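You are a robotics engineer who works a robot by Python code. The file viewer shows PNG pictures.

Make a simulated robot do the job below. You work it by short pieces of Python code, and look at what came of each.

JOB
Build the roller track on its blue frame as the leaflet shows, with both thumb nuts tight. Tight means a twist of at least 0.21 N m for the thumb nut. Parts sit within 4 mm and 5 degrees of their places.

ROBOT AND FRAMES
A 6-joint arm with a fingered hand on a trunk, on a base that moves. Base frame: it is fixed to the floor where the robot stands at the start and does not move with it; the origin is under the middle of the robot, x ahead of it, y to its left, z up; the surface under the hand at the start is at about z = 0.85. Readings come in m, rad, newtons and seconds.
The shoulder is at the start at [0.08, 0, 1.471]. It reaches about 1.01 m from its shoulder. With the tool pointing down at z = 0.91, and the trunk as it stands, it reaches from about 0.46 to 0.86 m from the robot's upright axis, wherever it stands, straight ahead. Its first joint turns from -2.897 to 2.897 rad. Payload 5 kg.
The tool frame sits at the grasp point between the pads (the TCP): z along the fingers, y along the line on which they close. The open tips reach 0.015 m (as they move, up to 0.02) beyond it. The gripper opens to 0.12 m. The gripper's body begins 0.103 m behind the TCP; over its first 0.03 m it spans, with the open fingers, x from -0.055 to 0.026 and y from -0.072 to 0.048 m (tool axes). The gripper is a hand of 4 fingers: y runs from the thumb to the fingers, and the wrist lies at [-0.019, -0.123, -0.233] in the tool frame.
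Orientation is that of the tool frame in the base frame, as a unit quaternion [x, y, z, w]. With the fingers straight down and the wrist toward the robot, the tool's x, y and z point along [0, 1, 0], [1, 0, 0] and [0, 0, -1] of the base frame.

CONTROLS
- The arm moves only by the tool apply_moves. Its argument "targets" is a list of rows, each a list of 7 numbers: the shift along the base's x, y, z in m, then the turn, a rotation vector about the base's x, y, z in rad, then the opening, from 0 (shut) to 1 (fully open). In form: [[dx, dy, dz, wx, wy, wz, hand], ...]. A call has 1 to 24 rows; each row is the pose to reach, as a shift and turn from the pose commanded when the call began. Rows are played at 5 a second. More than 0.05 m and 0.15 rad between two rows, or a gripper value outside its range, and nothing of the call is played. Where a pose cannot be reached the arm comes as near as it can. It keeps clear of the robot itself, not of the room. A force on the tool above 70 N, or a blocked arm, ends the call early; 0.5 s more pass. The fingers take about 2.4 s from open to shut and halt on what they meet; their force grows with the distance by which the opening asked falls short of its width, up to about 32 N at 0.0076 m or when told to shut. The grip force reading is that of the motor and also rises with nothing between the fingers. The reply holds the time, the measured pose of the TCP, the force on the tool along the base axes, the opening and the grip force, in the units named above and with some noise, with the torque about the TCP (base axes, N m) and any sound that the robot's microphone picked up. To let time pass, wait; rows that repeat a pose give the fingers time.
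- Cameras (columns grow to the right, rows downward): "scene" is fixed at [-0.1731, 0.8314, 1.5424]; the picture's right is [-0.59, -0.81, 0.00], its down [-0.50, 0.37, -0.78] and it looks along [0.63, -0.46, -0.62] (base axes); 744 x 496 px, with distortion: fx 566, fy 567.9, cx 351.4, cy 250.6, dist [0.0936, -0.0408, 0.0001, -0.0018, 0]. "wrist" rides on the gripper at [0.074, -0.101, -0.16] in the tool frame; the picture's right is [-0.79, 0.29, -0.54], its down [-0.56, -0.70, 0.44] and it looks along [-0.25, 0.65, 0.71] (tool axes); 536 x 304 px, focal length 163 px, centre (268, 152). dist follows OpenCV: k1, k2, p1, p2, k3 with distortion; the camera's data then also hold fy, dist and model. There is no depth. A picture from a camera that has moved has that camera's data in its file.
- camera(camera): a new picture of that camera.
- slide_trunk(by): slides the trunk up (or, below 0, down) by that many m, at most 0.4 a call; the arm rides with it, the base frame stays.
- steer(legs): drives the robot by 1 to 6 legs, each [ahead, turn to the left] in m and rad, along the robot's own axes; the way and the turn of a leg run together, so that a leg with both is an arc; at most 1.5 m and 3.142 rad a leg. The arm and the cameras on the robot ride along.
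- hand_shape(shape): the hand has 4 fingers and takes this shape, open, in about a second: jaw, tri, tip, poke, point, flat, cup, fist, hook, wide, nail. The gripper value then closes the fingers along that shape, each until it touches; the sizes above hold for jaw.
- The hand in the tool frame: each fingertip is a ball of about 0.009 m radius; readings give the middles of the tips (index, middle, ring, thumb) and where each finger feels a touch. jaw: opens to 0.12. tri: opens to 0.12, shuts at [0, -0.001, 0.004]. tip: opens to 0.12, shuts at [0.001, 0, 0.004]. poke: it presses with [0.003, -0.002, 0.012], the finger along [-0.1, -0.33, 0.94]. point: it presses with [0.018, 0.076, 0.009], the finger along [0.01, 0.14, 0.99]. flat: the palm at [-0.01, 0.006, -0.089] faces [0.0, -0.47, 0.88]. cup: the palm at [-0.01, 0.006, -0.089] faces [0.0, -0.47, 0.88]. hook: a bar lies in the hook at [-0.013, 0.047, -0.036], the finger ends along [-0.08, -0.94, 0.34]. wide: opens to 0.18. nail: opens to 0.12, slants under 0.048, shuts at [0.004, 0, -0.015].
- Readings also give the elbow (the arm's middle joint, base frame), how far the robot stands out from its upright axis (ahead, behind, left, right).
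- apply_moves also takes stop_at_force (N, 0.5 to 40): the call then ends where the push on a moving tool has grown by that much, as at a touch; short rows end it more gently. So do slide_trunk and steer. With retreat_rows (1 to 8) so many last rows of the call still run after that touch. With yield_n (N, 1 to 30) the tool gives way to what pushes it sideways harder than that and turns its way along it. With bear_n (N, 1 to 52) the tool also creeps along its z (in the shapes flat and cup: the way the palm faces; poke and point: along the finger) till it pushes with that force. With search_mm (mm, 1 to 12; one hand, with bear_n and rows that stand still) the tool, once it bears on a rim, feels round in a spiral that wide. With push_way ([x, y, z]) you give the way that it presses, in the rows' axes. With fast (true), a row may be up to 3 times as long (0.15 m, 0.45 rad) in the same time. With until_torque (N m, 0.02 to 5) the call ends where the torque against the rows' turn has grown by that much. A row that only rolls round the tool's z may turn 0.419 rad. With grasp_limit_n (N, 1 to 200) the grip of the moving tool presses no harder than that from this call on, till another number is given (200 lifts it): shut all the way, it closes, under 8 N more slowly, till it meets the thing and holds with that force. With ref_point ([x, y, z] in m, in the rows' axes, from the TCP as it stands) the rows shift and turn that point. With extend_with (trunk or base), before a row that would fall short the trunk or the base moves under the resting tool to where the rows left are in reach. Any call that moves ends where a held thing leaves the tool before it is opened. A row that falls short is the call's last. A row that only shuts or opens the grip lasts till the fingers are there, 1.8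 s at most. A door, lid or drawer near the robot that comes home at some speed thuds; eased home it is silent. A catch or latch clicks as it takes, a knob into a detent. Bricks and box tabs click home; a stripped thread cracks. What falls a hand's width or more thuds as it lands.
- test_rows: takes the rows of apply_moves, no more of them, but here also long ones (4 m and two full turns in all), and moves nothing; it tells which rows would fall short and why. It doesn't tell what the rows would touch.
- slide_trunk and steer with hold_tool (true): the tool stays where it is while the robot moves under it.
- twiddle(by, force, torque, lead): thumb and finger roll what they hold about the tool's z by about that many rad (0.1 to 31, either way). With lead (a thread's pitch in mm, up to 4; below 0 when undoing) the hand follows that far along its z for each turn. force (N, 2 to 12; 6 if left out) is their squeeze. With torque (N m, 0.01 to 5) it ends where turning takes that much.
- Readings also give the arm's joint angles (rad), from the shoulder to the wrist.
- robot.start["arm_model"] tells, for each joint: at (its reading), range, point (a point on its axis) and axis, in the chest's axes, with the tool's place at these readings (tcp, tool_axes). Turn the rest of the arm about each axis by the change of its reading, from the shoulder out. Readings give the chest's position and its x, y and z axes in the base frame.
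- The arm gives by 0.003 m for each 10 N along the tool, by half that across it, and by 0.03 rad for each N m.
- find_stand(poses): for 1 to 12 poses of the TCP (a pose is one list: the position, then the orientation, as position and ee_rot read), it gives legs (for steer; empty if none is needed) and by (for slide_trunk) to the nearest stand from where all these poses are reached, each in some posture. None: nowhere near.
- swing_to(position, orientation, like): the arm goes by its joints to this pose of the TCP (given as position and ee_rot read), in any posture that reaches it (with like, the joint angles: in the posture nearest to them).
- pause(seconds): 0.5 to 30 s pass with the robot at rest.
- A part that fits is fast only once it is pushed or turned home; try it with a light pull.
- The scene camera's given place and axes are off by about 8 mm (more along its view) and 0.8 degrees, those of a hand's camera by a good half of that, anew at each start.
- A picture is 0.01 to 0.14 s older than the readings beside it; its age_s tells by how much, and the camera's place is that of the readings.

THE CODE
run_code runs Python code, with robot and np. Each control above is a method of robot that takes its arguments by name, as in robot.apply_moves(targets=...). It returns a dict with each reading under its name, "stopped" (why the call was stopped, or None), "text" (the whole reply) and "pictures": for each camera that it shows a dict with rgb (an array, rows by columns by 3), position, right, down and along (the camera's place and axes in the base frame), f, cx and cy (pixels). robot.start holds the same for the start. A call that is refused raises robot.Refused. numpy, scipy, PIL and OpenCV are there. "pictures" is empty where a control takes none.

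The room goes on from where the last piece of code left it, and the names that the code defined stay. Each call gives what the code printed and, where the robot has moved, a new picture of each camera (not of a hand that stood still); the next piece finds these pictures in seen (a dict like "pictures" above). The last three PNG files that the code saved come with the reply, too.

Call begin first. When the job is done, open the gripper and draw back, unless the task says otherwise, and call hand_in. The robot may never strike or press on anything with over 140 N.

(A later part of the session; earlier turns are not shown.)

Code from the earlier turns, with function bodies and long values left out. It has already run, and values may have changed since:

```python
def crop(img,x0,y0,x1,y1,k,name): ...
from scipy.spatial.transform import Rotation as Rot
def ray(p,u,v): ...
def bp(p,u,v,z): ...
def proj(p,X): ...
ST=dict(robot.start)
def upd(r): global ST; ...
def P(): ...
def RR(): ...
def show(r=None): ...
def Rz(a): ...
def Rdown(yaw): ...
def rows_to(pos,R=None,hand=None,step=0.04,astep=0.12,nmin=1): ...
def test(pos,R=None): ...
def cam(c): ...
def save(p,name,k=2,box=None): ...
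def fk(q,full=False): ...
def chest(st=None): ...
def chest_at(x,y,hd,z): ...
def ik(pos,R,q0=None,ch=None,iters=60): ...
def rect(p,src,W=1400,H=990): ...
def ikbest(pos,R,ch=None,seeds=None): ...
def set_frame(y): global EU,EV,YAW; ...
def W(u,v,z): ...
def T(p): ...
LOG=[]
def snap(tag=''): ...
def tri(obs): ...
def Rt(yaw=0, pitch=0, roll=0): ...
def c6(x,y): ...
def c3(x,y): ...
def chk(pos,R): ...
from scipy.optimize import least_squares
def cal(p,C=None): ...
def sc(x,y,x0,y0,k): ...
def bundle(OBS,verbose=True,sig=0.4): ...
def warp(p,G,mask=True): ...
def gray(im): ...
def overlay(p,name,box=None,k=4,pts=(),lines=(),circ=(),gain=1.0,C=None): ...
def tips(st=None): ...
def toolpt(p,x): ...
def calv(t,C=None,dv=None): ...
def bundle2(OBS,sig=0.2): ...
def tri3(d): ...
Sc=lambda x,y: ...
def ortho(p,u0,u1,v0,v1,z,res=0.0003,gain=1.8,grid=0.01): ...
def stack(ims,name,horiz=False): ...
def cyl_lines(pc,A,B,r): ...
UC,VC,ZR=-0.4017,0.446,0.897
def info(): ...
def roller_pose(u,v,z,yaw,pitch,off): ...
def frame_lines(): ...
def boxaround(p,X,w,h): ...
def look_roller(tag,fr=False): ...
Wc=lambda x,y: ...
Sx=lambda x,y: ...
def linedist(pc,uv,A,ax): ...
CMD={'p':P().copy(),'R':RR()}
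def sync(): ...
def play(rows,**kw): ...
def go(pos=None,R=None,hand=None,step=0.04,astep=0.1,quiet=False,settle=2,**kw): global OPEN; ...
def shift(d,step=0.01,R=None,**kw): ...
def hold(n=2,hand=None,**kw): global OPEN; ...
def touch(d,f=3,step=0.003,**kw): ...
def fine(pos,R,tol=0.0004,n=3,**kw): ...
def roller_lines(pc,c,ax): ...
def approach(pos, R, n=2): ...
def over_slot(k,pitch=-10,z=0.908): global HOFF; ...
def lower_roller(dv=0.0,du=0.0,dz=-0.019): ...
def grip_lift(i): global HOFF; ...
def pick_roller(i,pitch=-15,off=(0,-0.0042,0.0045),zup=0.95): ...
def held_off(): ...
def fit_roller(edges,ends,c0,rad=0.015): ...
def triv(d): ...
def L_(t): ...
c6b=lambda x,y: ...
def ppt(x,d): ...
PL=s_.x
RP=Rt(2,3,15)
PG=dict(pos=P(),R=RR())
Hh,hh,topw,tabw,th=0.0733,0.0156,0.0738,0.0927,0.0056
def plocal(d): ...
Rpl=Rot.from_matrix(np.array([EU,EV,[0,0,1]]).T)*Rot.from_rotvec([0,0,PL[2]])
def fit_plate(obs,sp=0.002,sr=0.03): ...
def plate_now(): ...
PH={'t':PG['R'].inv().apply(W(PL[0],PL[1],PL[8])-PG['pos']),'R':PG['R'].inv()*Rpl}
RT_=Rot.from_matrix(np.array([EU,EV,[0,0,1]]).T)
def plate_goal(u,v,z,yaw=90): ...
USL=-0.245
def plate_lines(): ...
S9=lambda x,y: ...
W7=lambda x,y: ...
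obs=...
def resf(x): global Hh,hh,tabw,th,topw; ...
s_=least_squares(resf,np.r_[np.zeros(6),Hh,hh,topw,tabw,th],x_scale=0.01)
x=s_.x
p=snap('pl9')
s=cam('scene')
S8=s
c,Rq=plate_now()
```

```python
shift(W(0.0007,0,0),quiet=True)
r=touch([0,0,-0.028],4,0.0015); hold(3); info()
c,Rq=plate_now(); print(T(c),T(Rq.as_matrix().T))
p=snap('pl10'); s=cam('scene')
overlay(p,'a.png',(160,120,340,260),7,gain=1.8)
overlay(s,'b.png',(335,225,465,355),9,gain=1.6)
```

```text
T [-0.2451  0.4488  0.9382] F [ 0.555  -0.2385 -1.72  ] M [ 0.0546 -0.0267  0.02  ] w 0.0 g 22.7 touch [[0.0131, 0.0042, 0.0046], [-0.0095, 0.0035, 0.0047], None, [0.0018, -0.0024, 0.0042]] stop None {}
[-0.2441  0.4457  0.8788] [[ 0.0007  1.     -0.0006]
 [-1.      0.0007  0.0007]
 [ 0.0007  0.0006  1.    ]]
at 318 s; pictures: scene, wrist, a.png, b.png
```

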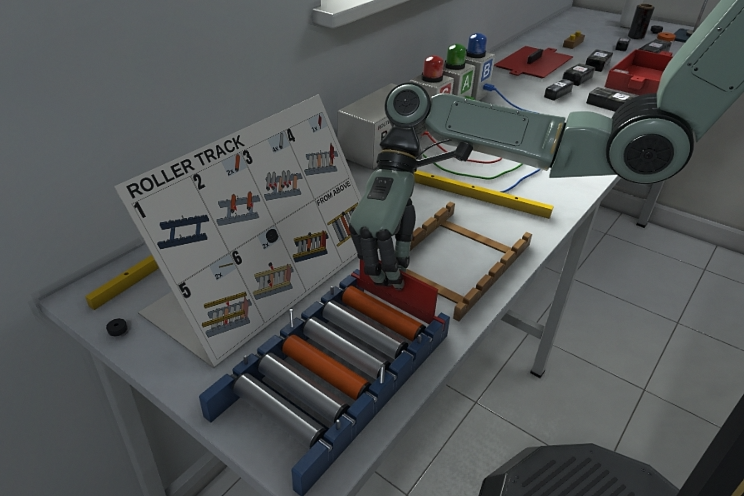

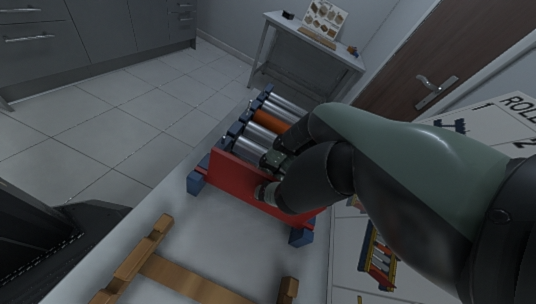

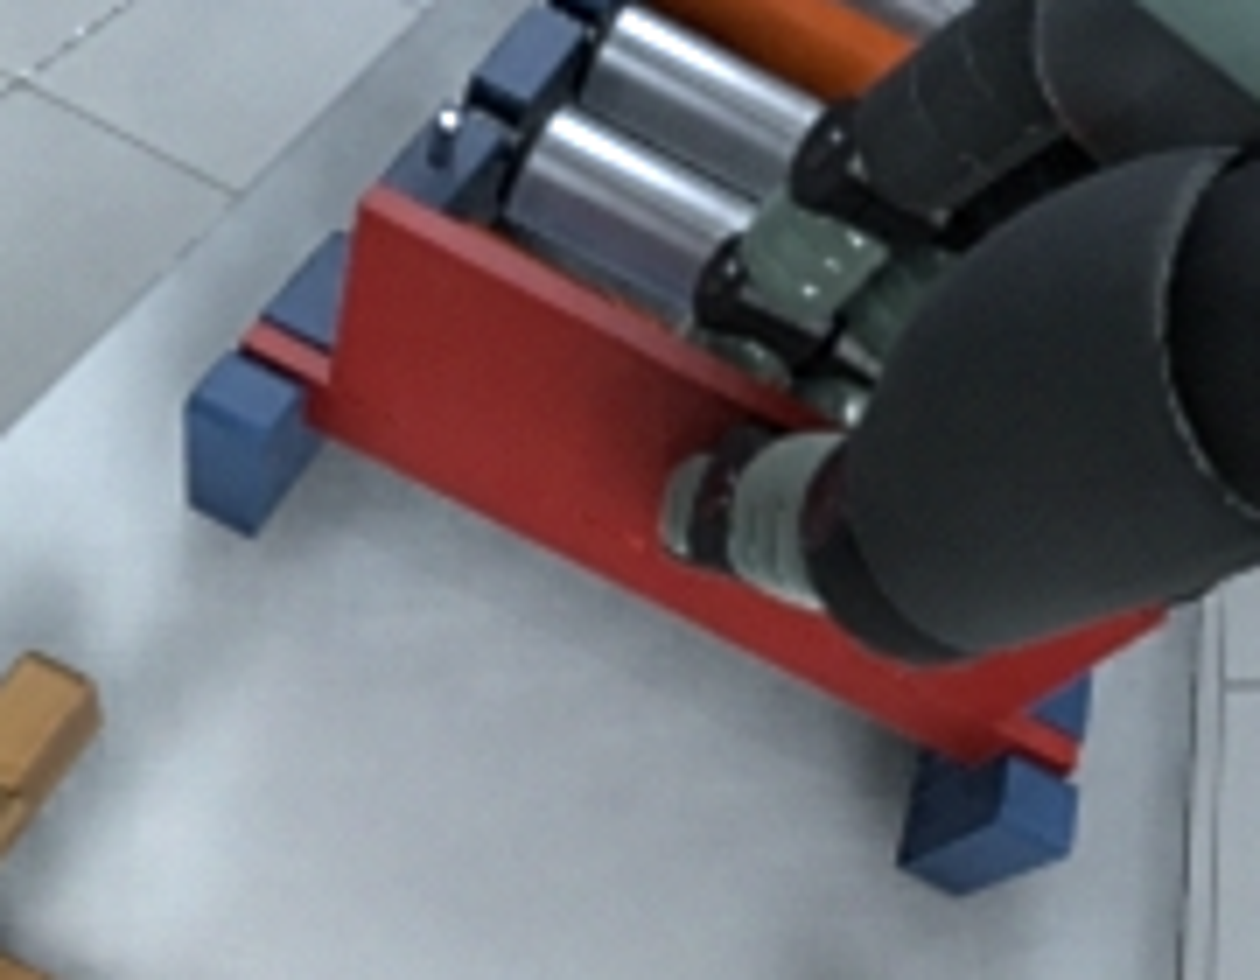

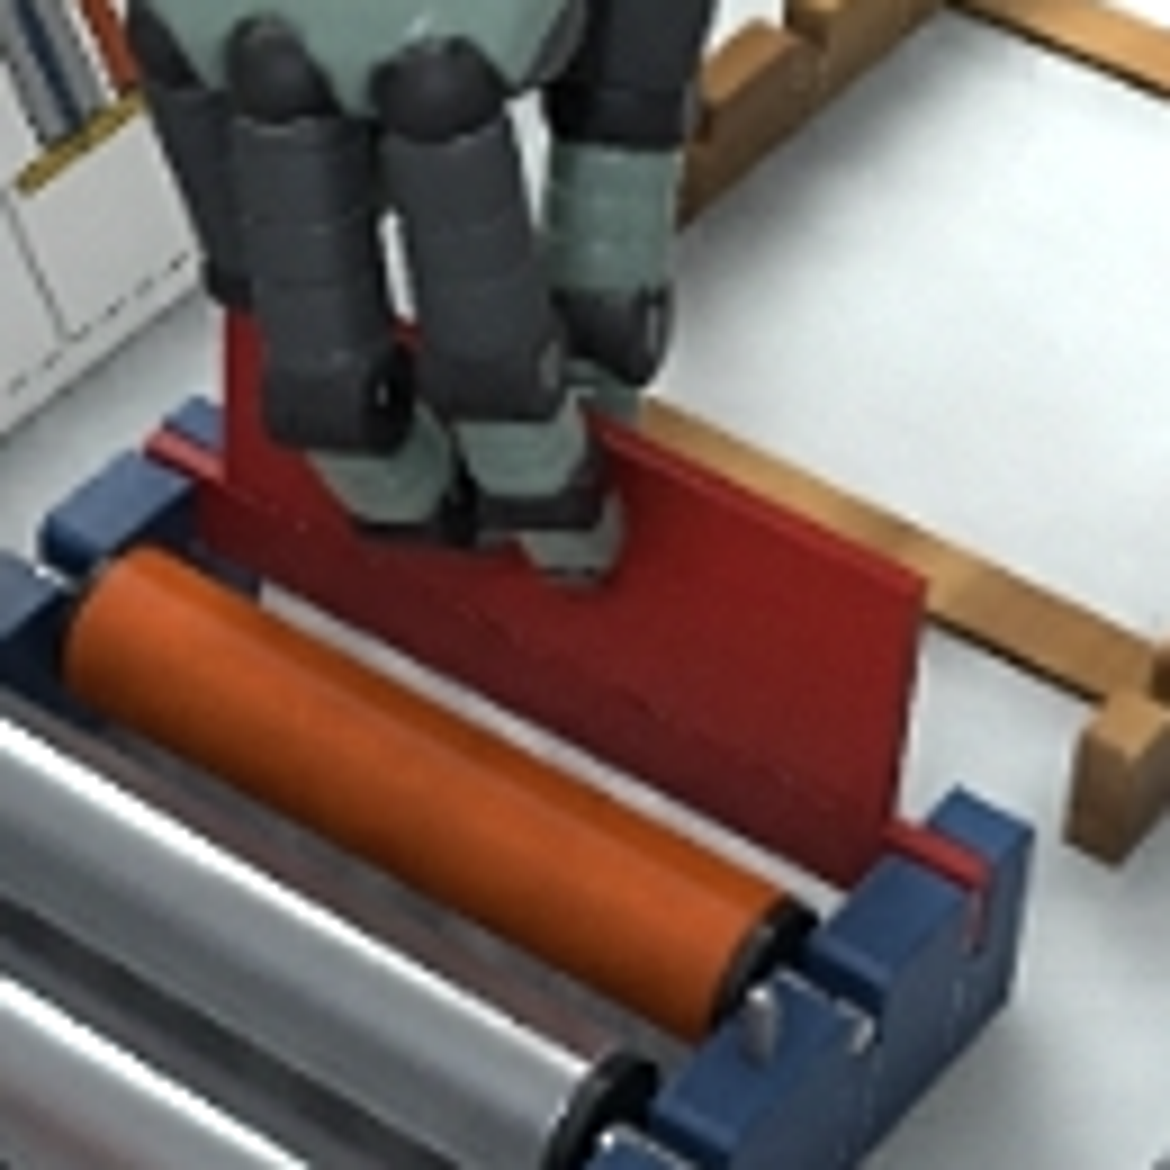

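```python
r=touch([0,0,-0.005],4,0.0007); hold(3); info()
c,Rq=plate_now(); print(T(c))
hold(1,0.12); hold(2); info()
shift([0,0,0.06],step=0.015)
p=snap('pl11'); s=cam('scene')
overlay(p,'a.png',(160,140,360,300),6,gain=1.8)
overlay(s,'b.png',(335,225,465,355),9,gain=1.6)
```

```text
!! stopped in row 6: the force on the tool changed by as much as was asked; the commanded pose now lies on the row's line, as far along as the tool got
T [-0.246   0.4479  0.9359] F [ 0.6263 -0.4893 -1.93  ] M [ 0.0145 -0.0565 -0.05  ] w 0.0 g 21.9 touch [[0.0129, 0.0051, 0.0041], [-0.0106, 0.0027, 0.0042], None, [-0.0008, -0.0016, 0.0039]] stop None {}
[-0.245   0.4448  0.8765]
T [-0.246   0.4481  0.9358] F [-0.352  -0.2707 -0.34  ] M [-0.0259  0.0182  0.    ] w 0.0138 g 0.0 touch None stop None {}
T [-0.2453  0.4486  0.9966] F [-0.25    0.0015  0.38  ] M [-0.0402 -0.0298  0.02  ] w 0.0137 g 0.1 touch None stop None {}
at 324 s; pictures: scene, wrist, a.png, b.png
```

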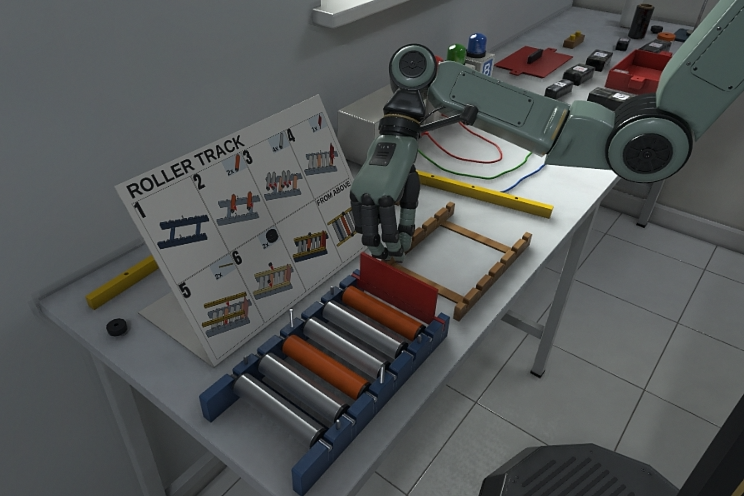

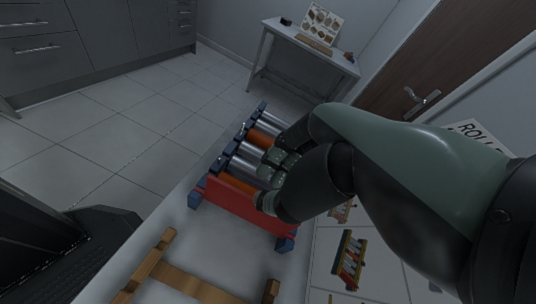

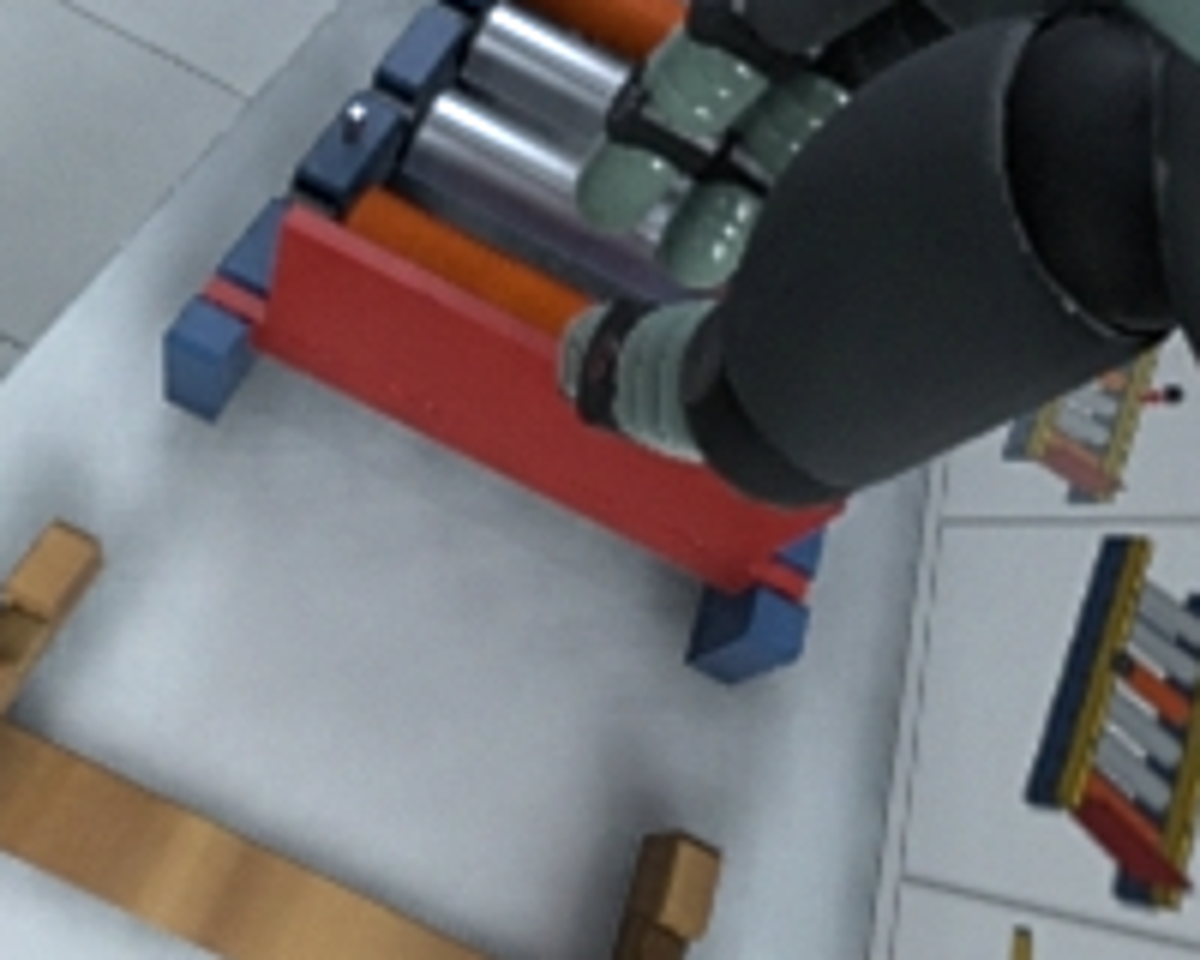

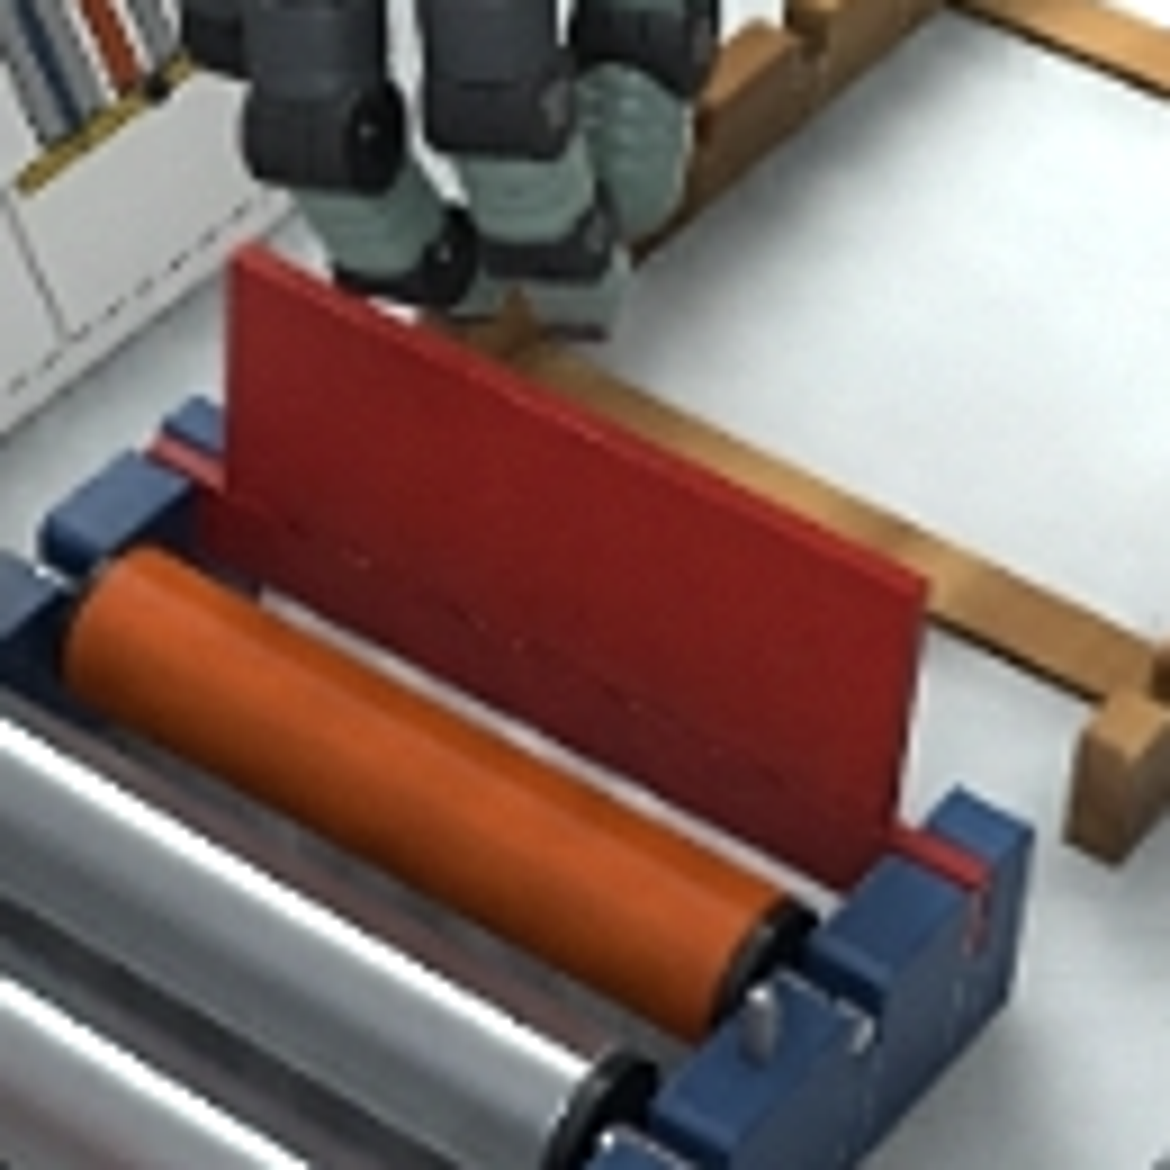

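```python
for a,b in [(W(0.10,0.50,1.0),Rt(0,0)),(W(0.24,0.50,1.0),Rt(-10,0)),(W(0.17,0.50,0.98),Rt(-60,0)),(W(0.18,0.52,0.87),Rt(-80,0)),(W(0.18,0.52,1.0),Rt(-80,0))]: print(chk(a,b))
go(W(-0.15,0.46,1.02),Rt(60,0,5),quiet=True)
go(W(0.22,0.50,1.0),Rt(5,-10),hand=0.3)
p=snap('b1'); save(p,'a.png',3)
go(W(0.20,0.44,0.98),Rt(-50,-10))
p=snap('b2'); save(p,'b.png',3)
```

```text
(np.float64(0.49), array([0.0179, 0.062 , 1.1467]), array([0.1194, 0.3771, 1.233 ]))
(np.float64(0.63), array([0.0443, 0.1066, 1.1481]), array([0.2378, 0.3756, 1.233 ]))
(np.float64(0.55), array([0.0245, 0.0897, 1.1466]), array([0.0733, 0.4217, 1.213 ]))
(np.float64(0.62), array([0.0291, 0.1426, 1.1518]), array([0.0623, 0.4795, 1.103 ]))
(np.float64(0.31), array([0.0296, 0.1486, 1.1529]), array([0.0623, 0.4795, 1.233 ]))
T [0.2189 0.4998 1.0005] F [-0.3275 -0.0485  0.12  ] M [ 0.0355 -0.021   0.    ] w 0.0341 g 0.0 touch None stop None {}
T [0.1998 0.4408 0.981 ] F [-0.4697 -0.3504 -0.01  ] M [-0.0153 -0.0163  0.01  ] w 0.0341 g 0.0 touch None stop None {}
at 333 s; pictures: scene, wrist, a.png, b.png
```

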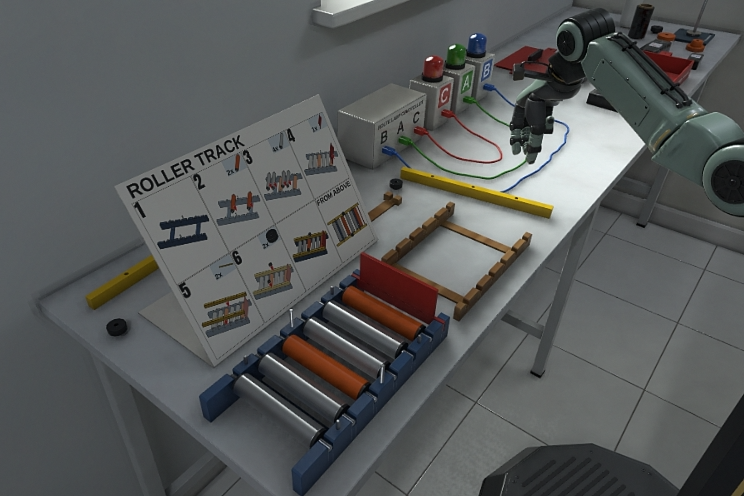

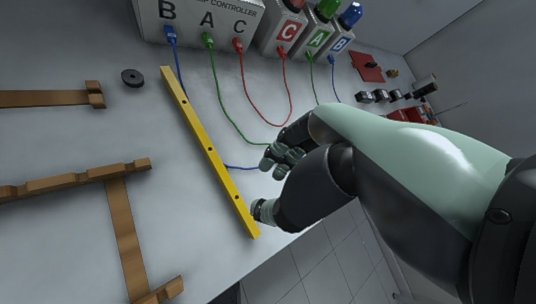

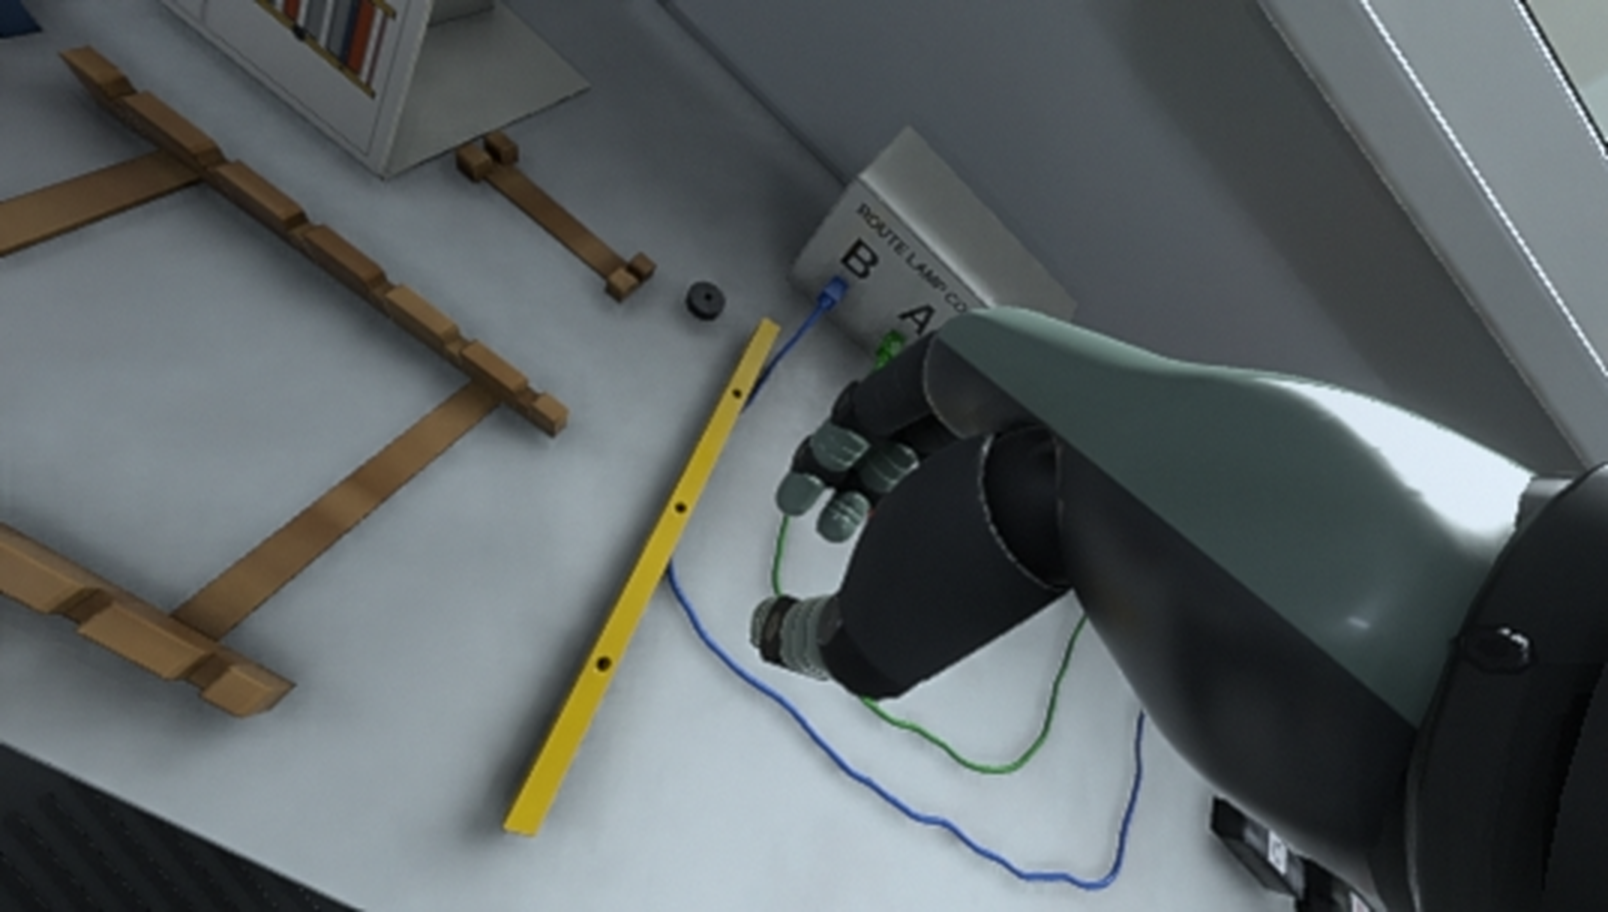

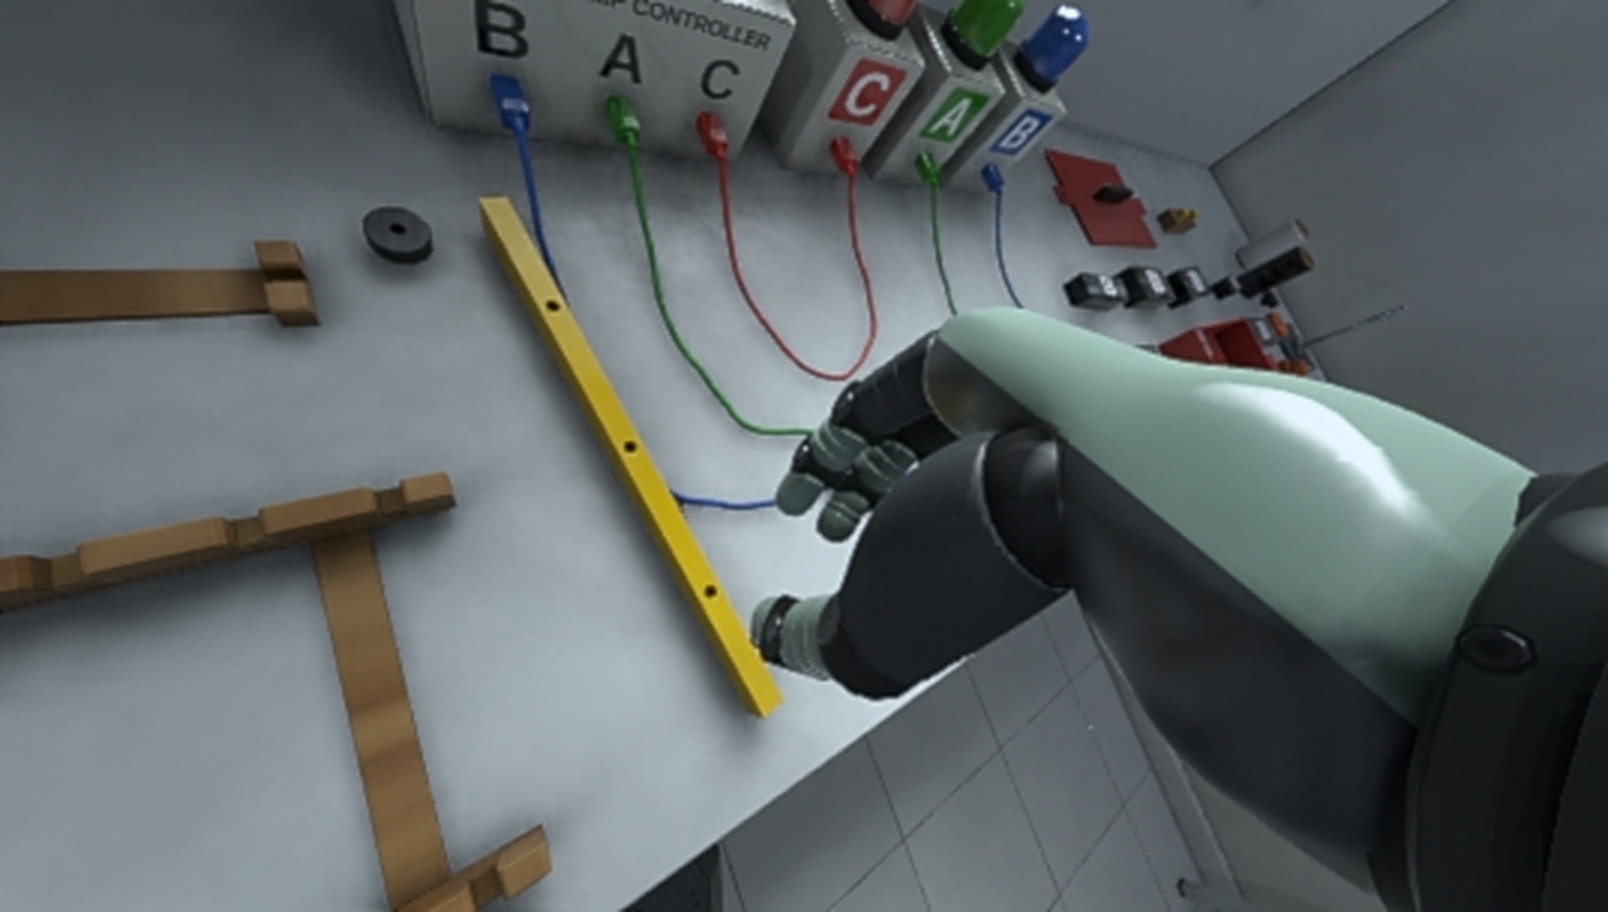

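```python
def darkcentroid(p,u,v,r=3):
    g=p['rgb'].astype(float).sum(2); x,y=int(round(u)),int(round(v))
    w=g[y-r:y+r+1,x-r:x+r+1]; yy,xx=np.mgrid[y-r:y+r+1,x-r:x+r+1]
    m=((xx-u)**2+(yy-v)**2)<=(r-0.3)**2
    top=np.percentile(w[m],70); wt=np.clip(top-w,0,None)*m; wt=np.clip(wt-0.3*wt.max(),0,None)
    return (wt*xx).sum()/wt.sum(),(wt*yy).sum()/wt.sum()
Sb=lambda x,y: sc(x,y,330,140,5)
H1=triv(dict(b1=c3(737,393),b2=c3(552,305),S=Sb(513,181),c3=c3(768,610)));H2=triv(dict(b1=c3(680,508),b2=c3(629,447),S=Sb(715,234)));H3=triv(dict(b1=c3(603,663),b2=c3(710,591),S=Sb(933,290)))
print(H1,H2,H3)
for n,d in dict(nearL=dict(b1=c3(504,828),b2=c3(764,715),S=Sb(1110,346)),nearR=dict(b1=c3(536,834),b2=c3(782,703),S=Sb(1120,332)),farL=dict(b1=c3(764,318),b2=c3(480,199),S=Sb(354,148)),farR=dict(b1=c3(780,327),b2=c3(506,198),S=Sb(366,137))).items(): print(n,triv(d))
print('nut2',triv(dict(b1=c3(707,297),b2=c3(397,229),c2=c3(682,685),c3=c3(695,545))))
stack([ortho(L,0.12,0.26,0.33,0.72,0.853,0.0004,1.3) for L in (LOG[-2],LOG[-1])],'a.png',True)
```

```text
(array([0.1623, 0.6251, 0.8747]), np.float64(0.2)) (array([0.1792, 0.5304, 0.8746]), np.float64(0.5)) (array([0.1965, 0.4358, 0.8753]), np.float64(0.4))
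nearL (array([0.2032, 0.3604, 0.8746]), np.float64(0.3))
nearR (array([0.2167, 0.362 , 0.8739]), np.float64(1.4))
farL (array([0.1419, 0.6986, 0.8738]), np.float64(0.3))
farR (array([0.1561, 0.702 , 0.8728]), np.float64(0.5))
nut2 (array([0.098 , 0.6807, 0.8676]), np.float64(0.9))
at 333 s; pictures: a.png
```

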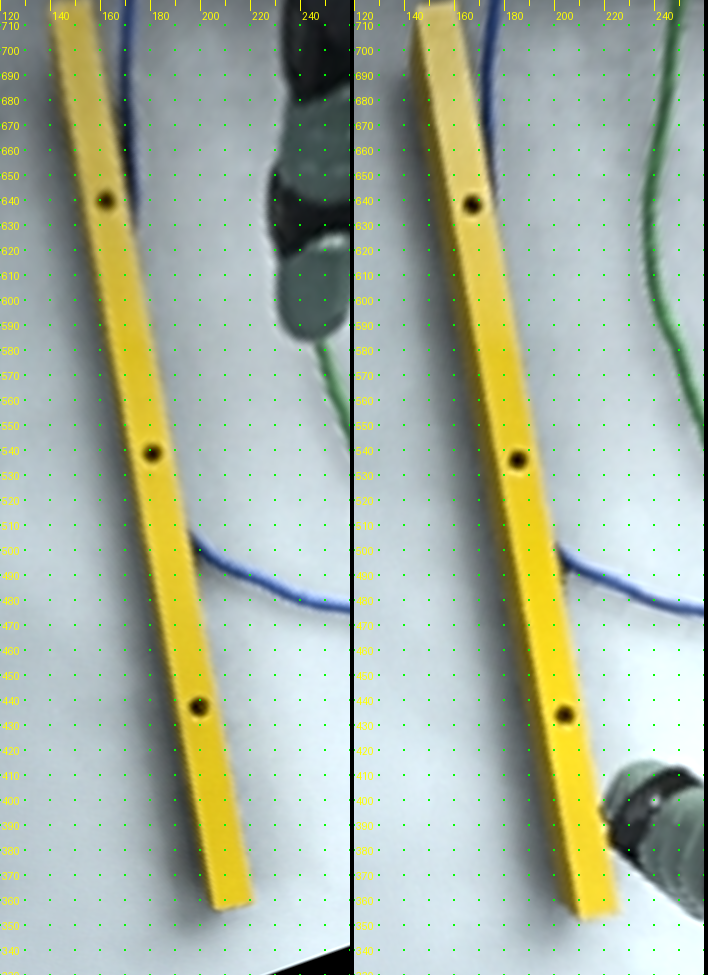

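```python
B1=W(0.1793,0.5304,0.8747); RB=Rt(-79.76,2)
g=W(0.1793,0.5304,0.8712)
go(g+[0,0,0.07],RB,hand=0.24,quiet=True)
go(g+[0,0,0.04],RB,step=0.012,quiet=True); hold(2); sync()
go(g+[0,0,0.025],RB,step=0.007,quiet=True); approach(g+[0,0,0.025],RB)
go(g+[0,0,0.008],RB,step=0.005,quiet=True,stop_at_force=4); hold(2); sync()
r=touch(g-CMD['p'],4,0.002); hold(2); info(); print('left',T(g-P()))
p=snap('b3'); overlay(p,'a.png',(100,60,400,304),4,gain=1.3)
```

```text
T [0.1797 0.5309 0.8719] F [-0.3705 -0.6826  0.24  ] M [0.   0.   0.04] w 0.0271 g 0.2 touch None stop None {}
left [-0.0004 -0.0005 -0.0007]
at 346 s; pictures: scene, wrist, a.png
```

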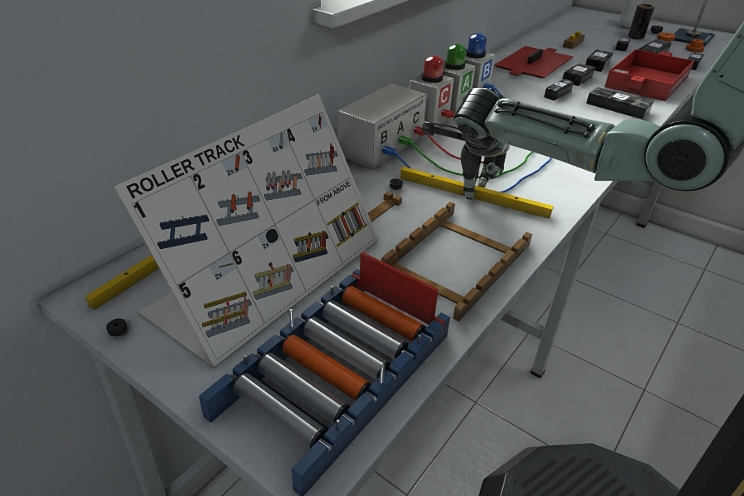

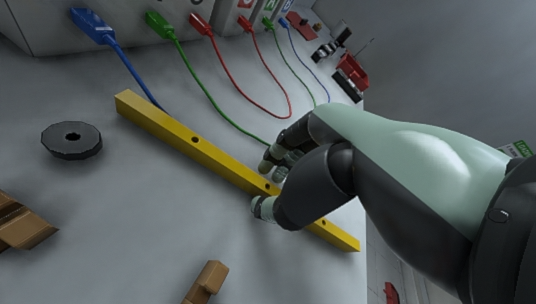

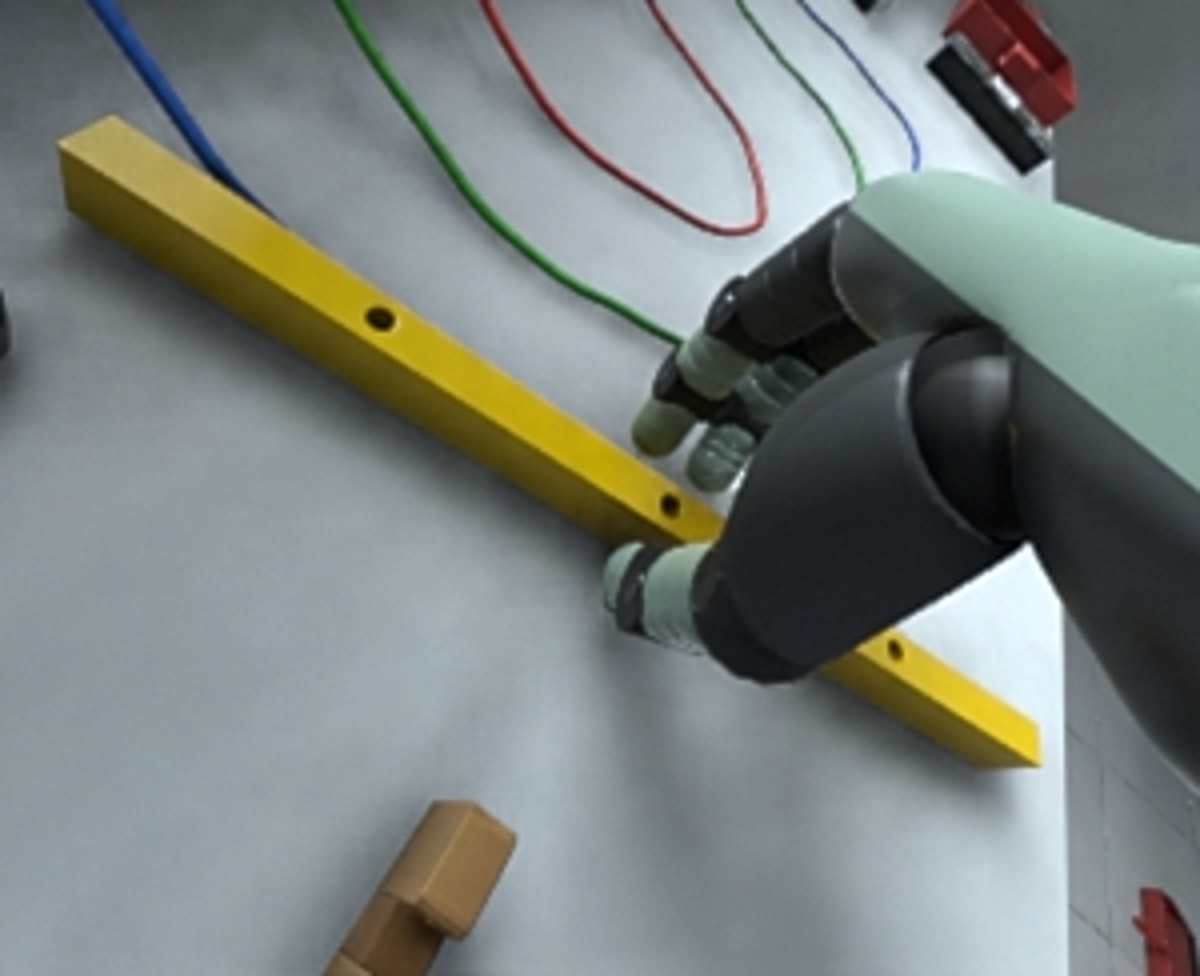

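```python
touch([0,0,-0.001],3,0.001)
hold(1,0.0,grasp_limit_n=26); hold(4); info(); print(ST['fingertips'])
BG=dict(pos=P(),R=RR())
p=snap('b4'); overlay(p,'a.png',(100,60,400,304),4,gain=1.3)
shift([0,0,0.02],step=0.004); hold(3); info()
shift([0,0,0.04],step=0.012); hold(3); info()
p=snap('b5'); overlay(p,'b.png',(100,60,400,304),4,gain=1.3)
```

```text
T [0.1812 0.5308 0.8722] F [0.1587 0.1823 0.82  ] M [ 0.0767 -0.0229 -0.03  ] w 0.0056 g 26.1 touch [[0.011, 0.005, 0.005], [-0.011, 0.0054, 0.0041], None, [-0.0001, -0.0108, 0.0042]] stop None {}
[[0.0118, 0.0108, 0.0045], [-0.0113, 0.0124, 0.0035], [-0.0331, -0.0058, -0.0773], [-0.0001, -0.0168, 0.0041]]
T [0.1793 0.5309 0.8919] F [ 0.0701 -0.1148 -0.68  ] M [-0.0182 -0.0259  0.    ] w 0.0055 g 26.0 touch [[0.012, 0.0055, 0.0048], [-0.0106, 0.0059, 0.0039], None, [0.0002, -0.0098, 0.004]] stop None {}
T [0.1793 0.5309 0.8919] F [-0.1032 -0.1362 -1.21  ] M [ 0.0316  0.001  -0.01  ] w 0.0055 g 26.4 touch [[0.0122, 0.005, 0.0046], [-0.0106, 0.0057, 0.0037], None, [0.0004, -0.0106, 0.0039]] stop None {}
T [0.1793 0.531  0.9307] F [ 0.2143  0.1239 -1.25  ] M [ 0.0163 -0.0153  0.02  ] w 0.0055 g 26.2 touch [[0.0121, 0.0048, 0.0049], [-0.0111, 0.0063, 0.004], None, [-0.0001, -0.0101, 0.0038]] stop None {}
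T [0.1792 0.531  0.9306] F [-0.0314 -0.1054 -1.27  ] M [-0.0067  0.0124  0.03  ] w 0.0048 g 26.5 touch [[0.0117, 0.0047, 0.0055], [-0.0107, 0.0057, 0.0043], None, [0.0014, -0.0085, 0.0038]] stop None {}
at 354 s; pictures: scene, wrist, a.png, b.png
```

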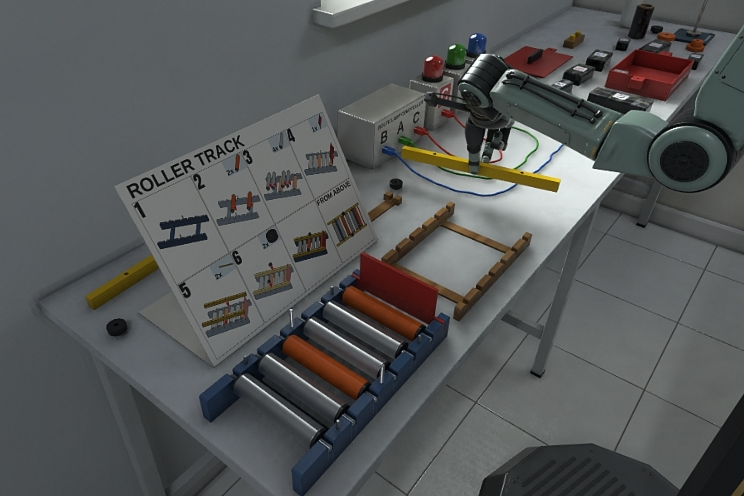

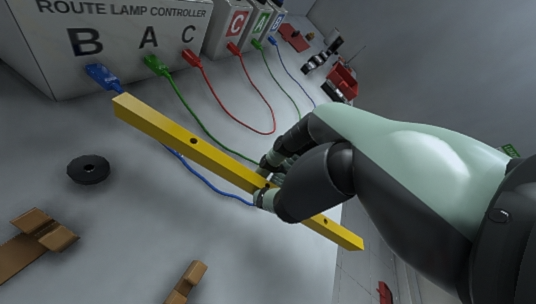

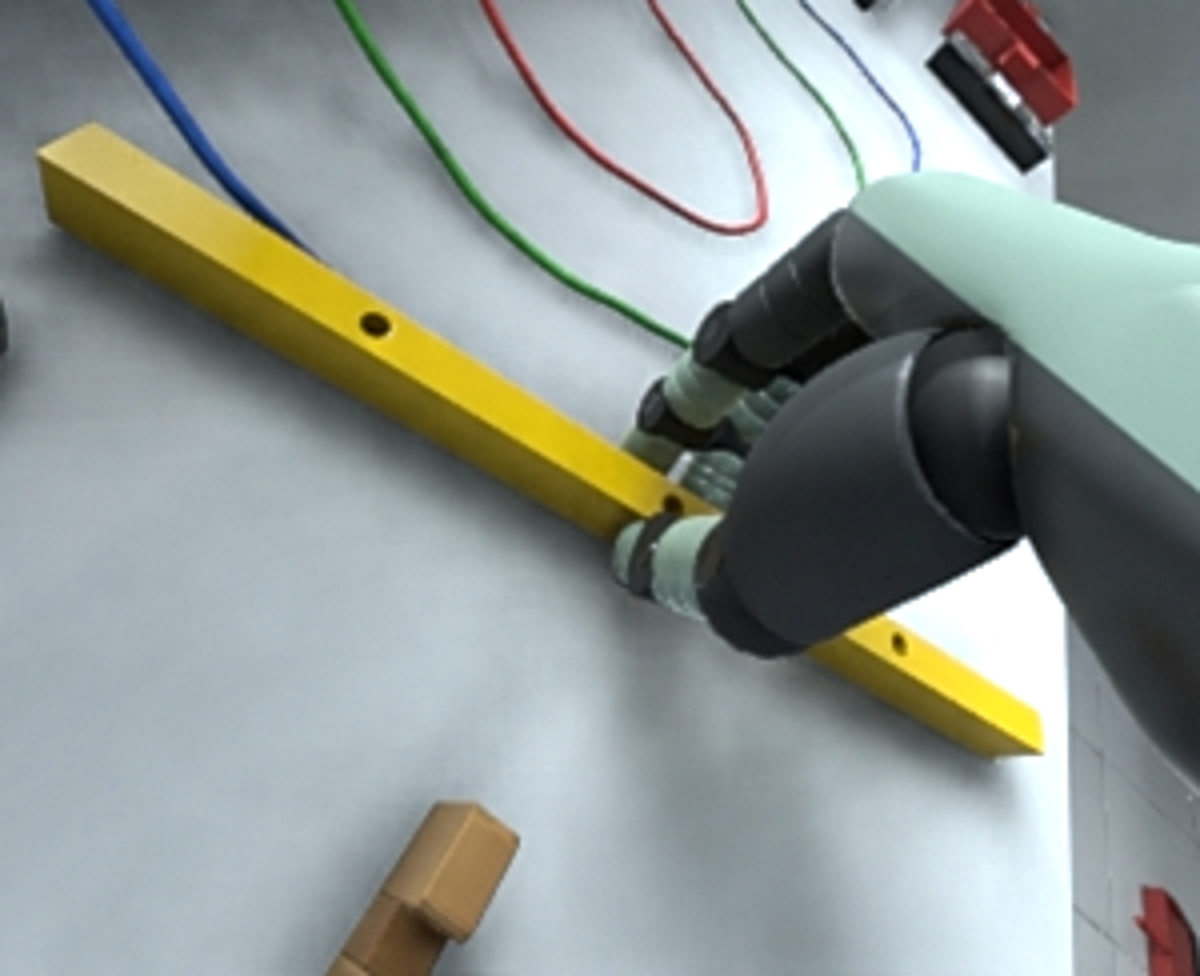

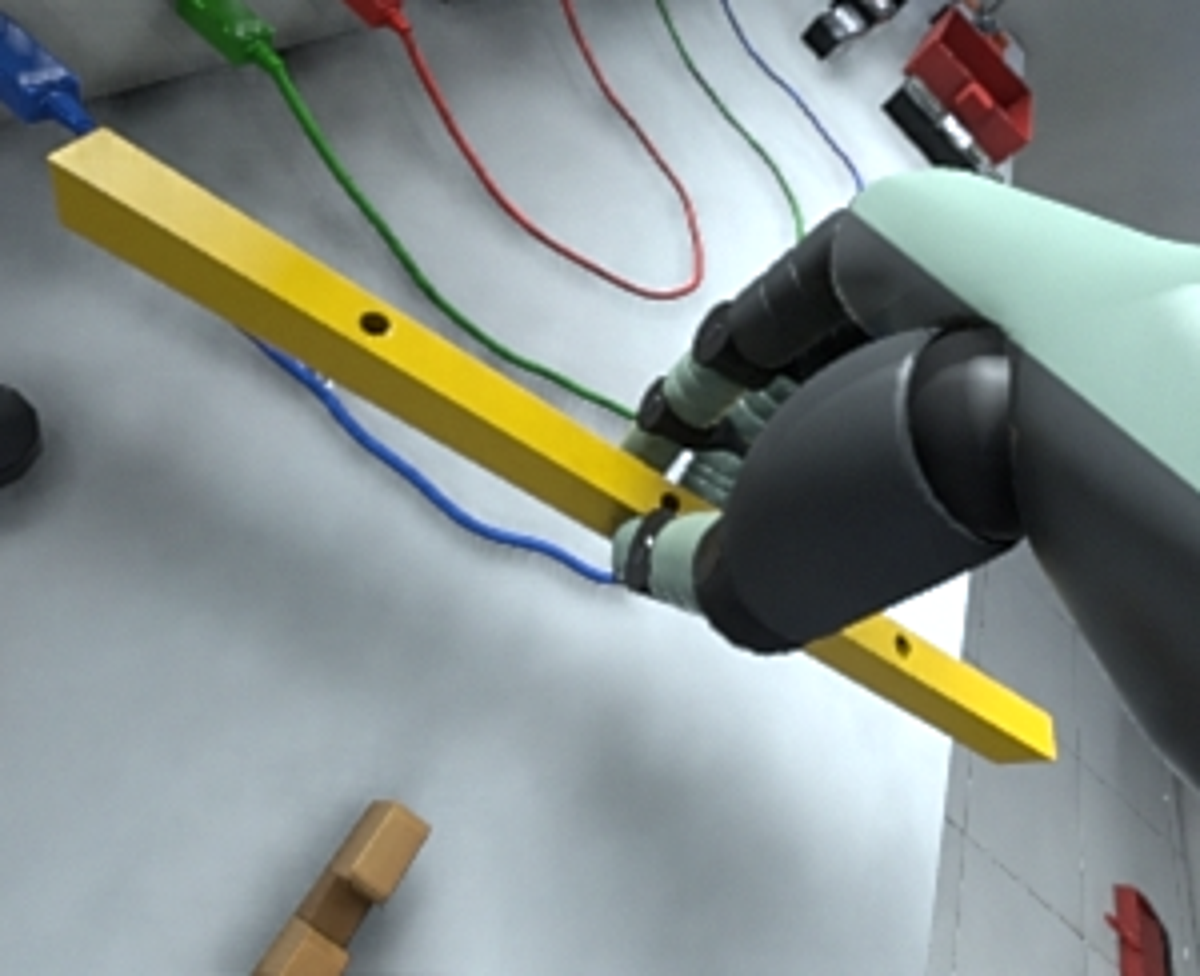

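```python
# bar frame: origin centre of top face; x along bar (toward tool +x), z up
Rb=RT_*Rz(100.24)
BH={'t':BG['R'].inv().apply(B1-BG['pos']),'R':BG['R'].inv()*Rb}
BD=dict(L=0.1725,w=0.0075,h=0.022)
def bar_now(): return P()+RR().apply(BH['t']),RR()*BH['R']
def bar_goal(u,v,zb,yaw=180):
    R=RT_*Rz(yaw)*BH['R'].inv(); return W(u,v,zb+BD['h'])-R.apply(BH['t']),R
def bl(d):
    if d[0]=='hole': return np.array([0.096*d[1],0,0])
    return np.array([d[0]*BD['L'],d[1]*BD['w'],-d[2]*BD['h']])
def bar_lines():
    c,Rq=bar_now(); L=[]
    for k in (0,1): L.append([c+Rq.apply(bl((a,b,k))) for a,b in [(1,1),(1,-1),(-1,-1),(-1,1),(1,1)]])
    return L
print(T(bar_now()[1].as_matrix().T))
for g_ in [bar_goal(0.14,0.47,0.985,100),bar_goal(0.10,0.46,0.985,180),bar_goal(UC,0.532,0.985),bar_goal(UC,0.532,0.897)]: print(chk(*g_))
go(*bar_goal(0.15,0.48,0.985,100.24),step=0.025,quiet=True)
go(*bar_goal(0.10,0.47,0.985,180),step=0.025,astep=0.07,quiet=True)
go(*bar_goal(UC,0.49,0.985),step=0.035,quiet=True)
go(*bar_goal(UC,0.532,0.965),step=0.015,quiet=True); hold(2); sync()
go(*bar_goal(UC,0.532,0.942),step=0.008,quiet=True); approach(*bar_goal(UC,0.532,0.942)); info()
p=snap('b6'); s=cam('scene'); S8=s
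overlay(p,'a.png',(100,70,380,270),5,gain=1.8); overlay(s,'b.png',(180,230,380,400),6,gain=1.6)
```

```text
[[-0.1777  0.9841 -0.0024]
 [-0.9841 -0.1777 -0.0015]
 [-0.0019  0.0021  1.    ]]
(np.float64(0.25), array([0.0227, 0.0975, 1.1467]), array([0.0158, 0.4285, 1.2328]))
(np.float64(0.4), array([0.0018, 0.0199, 1.1507]), array([0.1193, 0.3305, 1.2328]))
(np.float64(0.63), array([-0.1181,  0.1899,  1.1885]), array([-0.3824,  0.4025,  1.2328]))
(np.float64(0.85), array([-0.118 ,  0.1899,  1.1885]), array([-0.3824,  0.4025,  1.1448]))
T [-0.401   0.5341  0.9617] F [ 0.1372 -0.1348 -1.06  ] M [0.0536 0.0049 0.01  ] w 0.0051 g 26.5 touch [[0.0116, 0.0069, 0.005], [-0.0109, 0.0056, 0.0046], None, [0.0012, -0.0094, 0.0045]] stop None {}
at 375 s; pictures: scene, wrist, a.png, b.png
```

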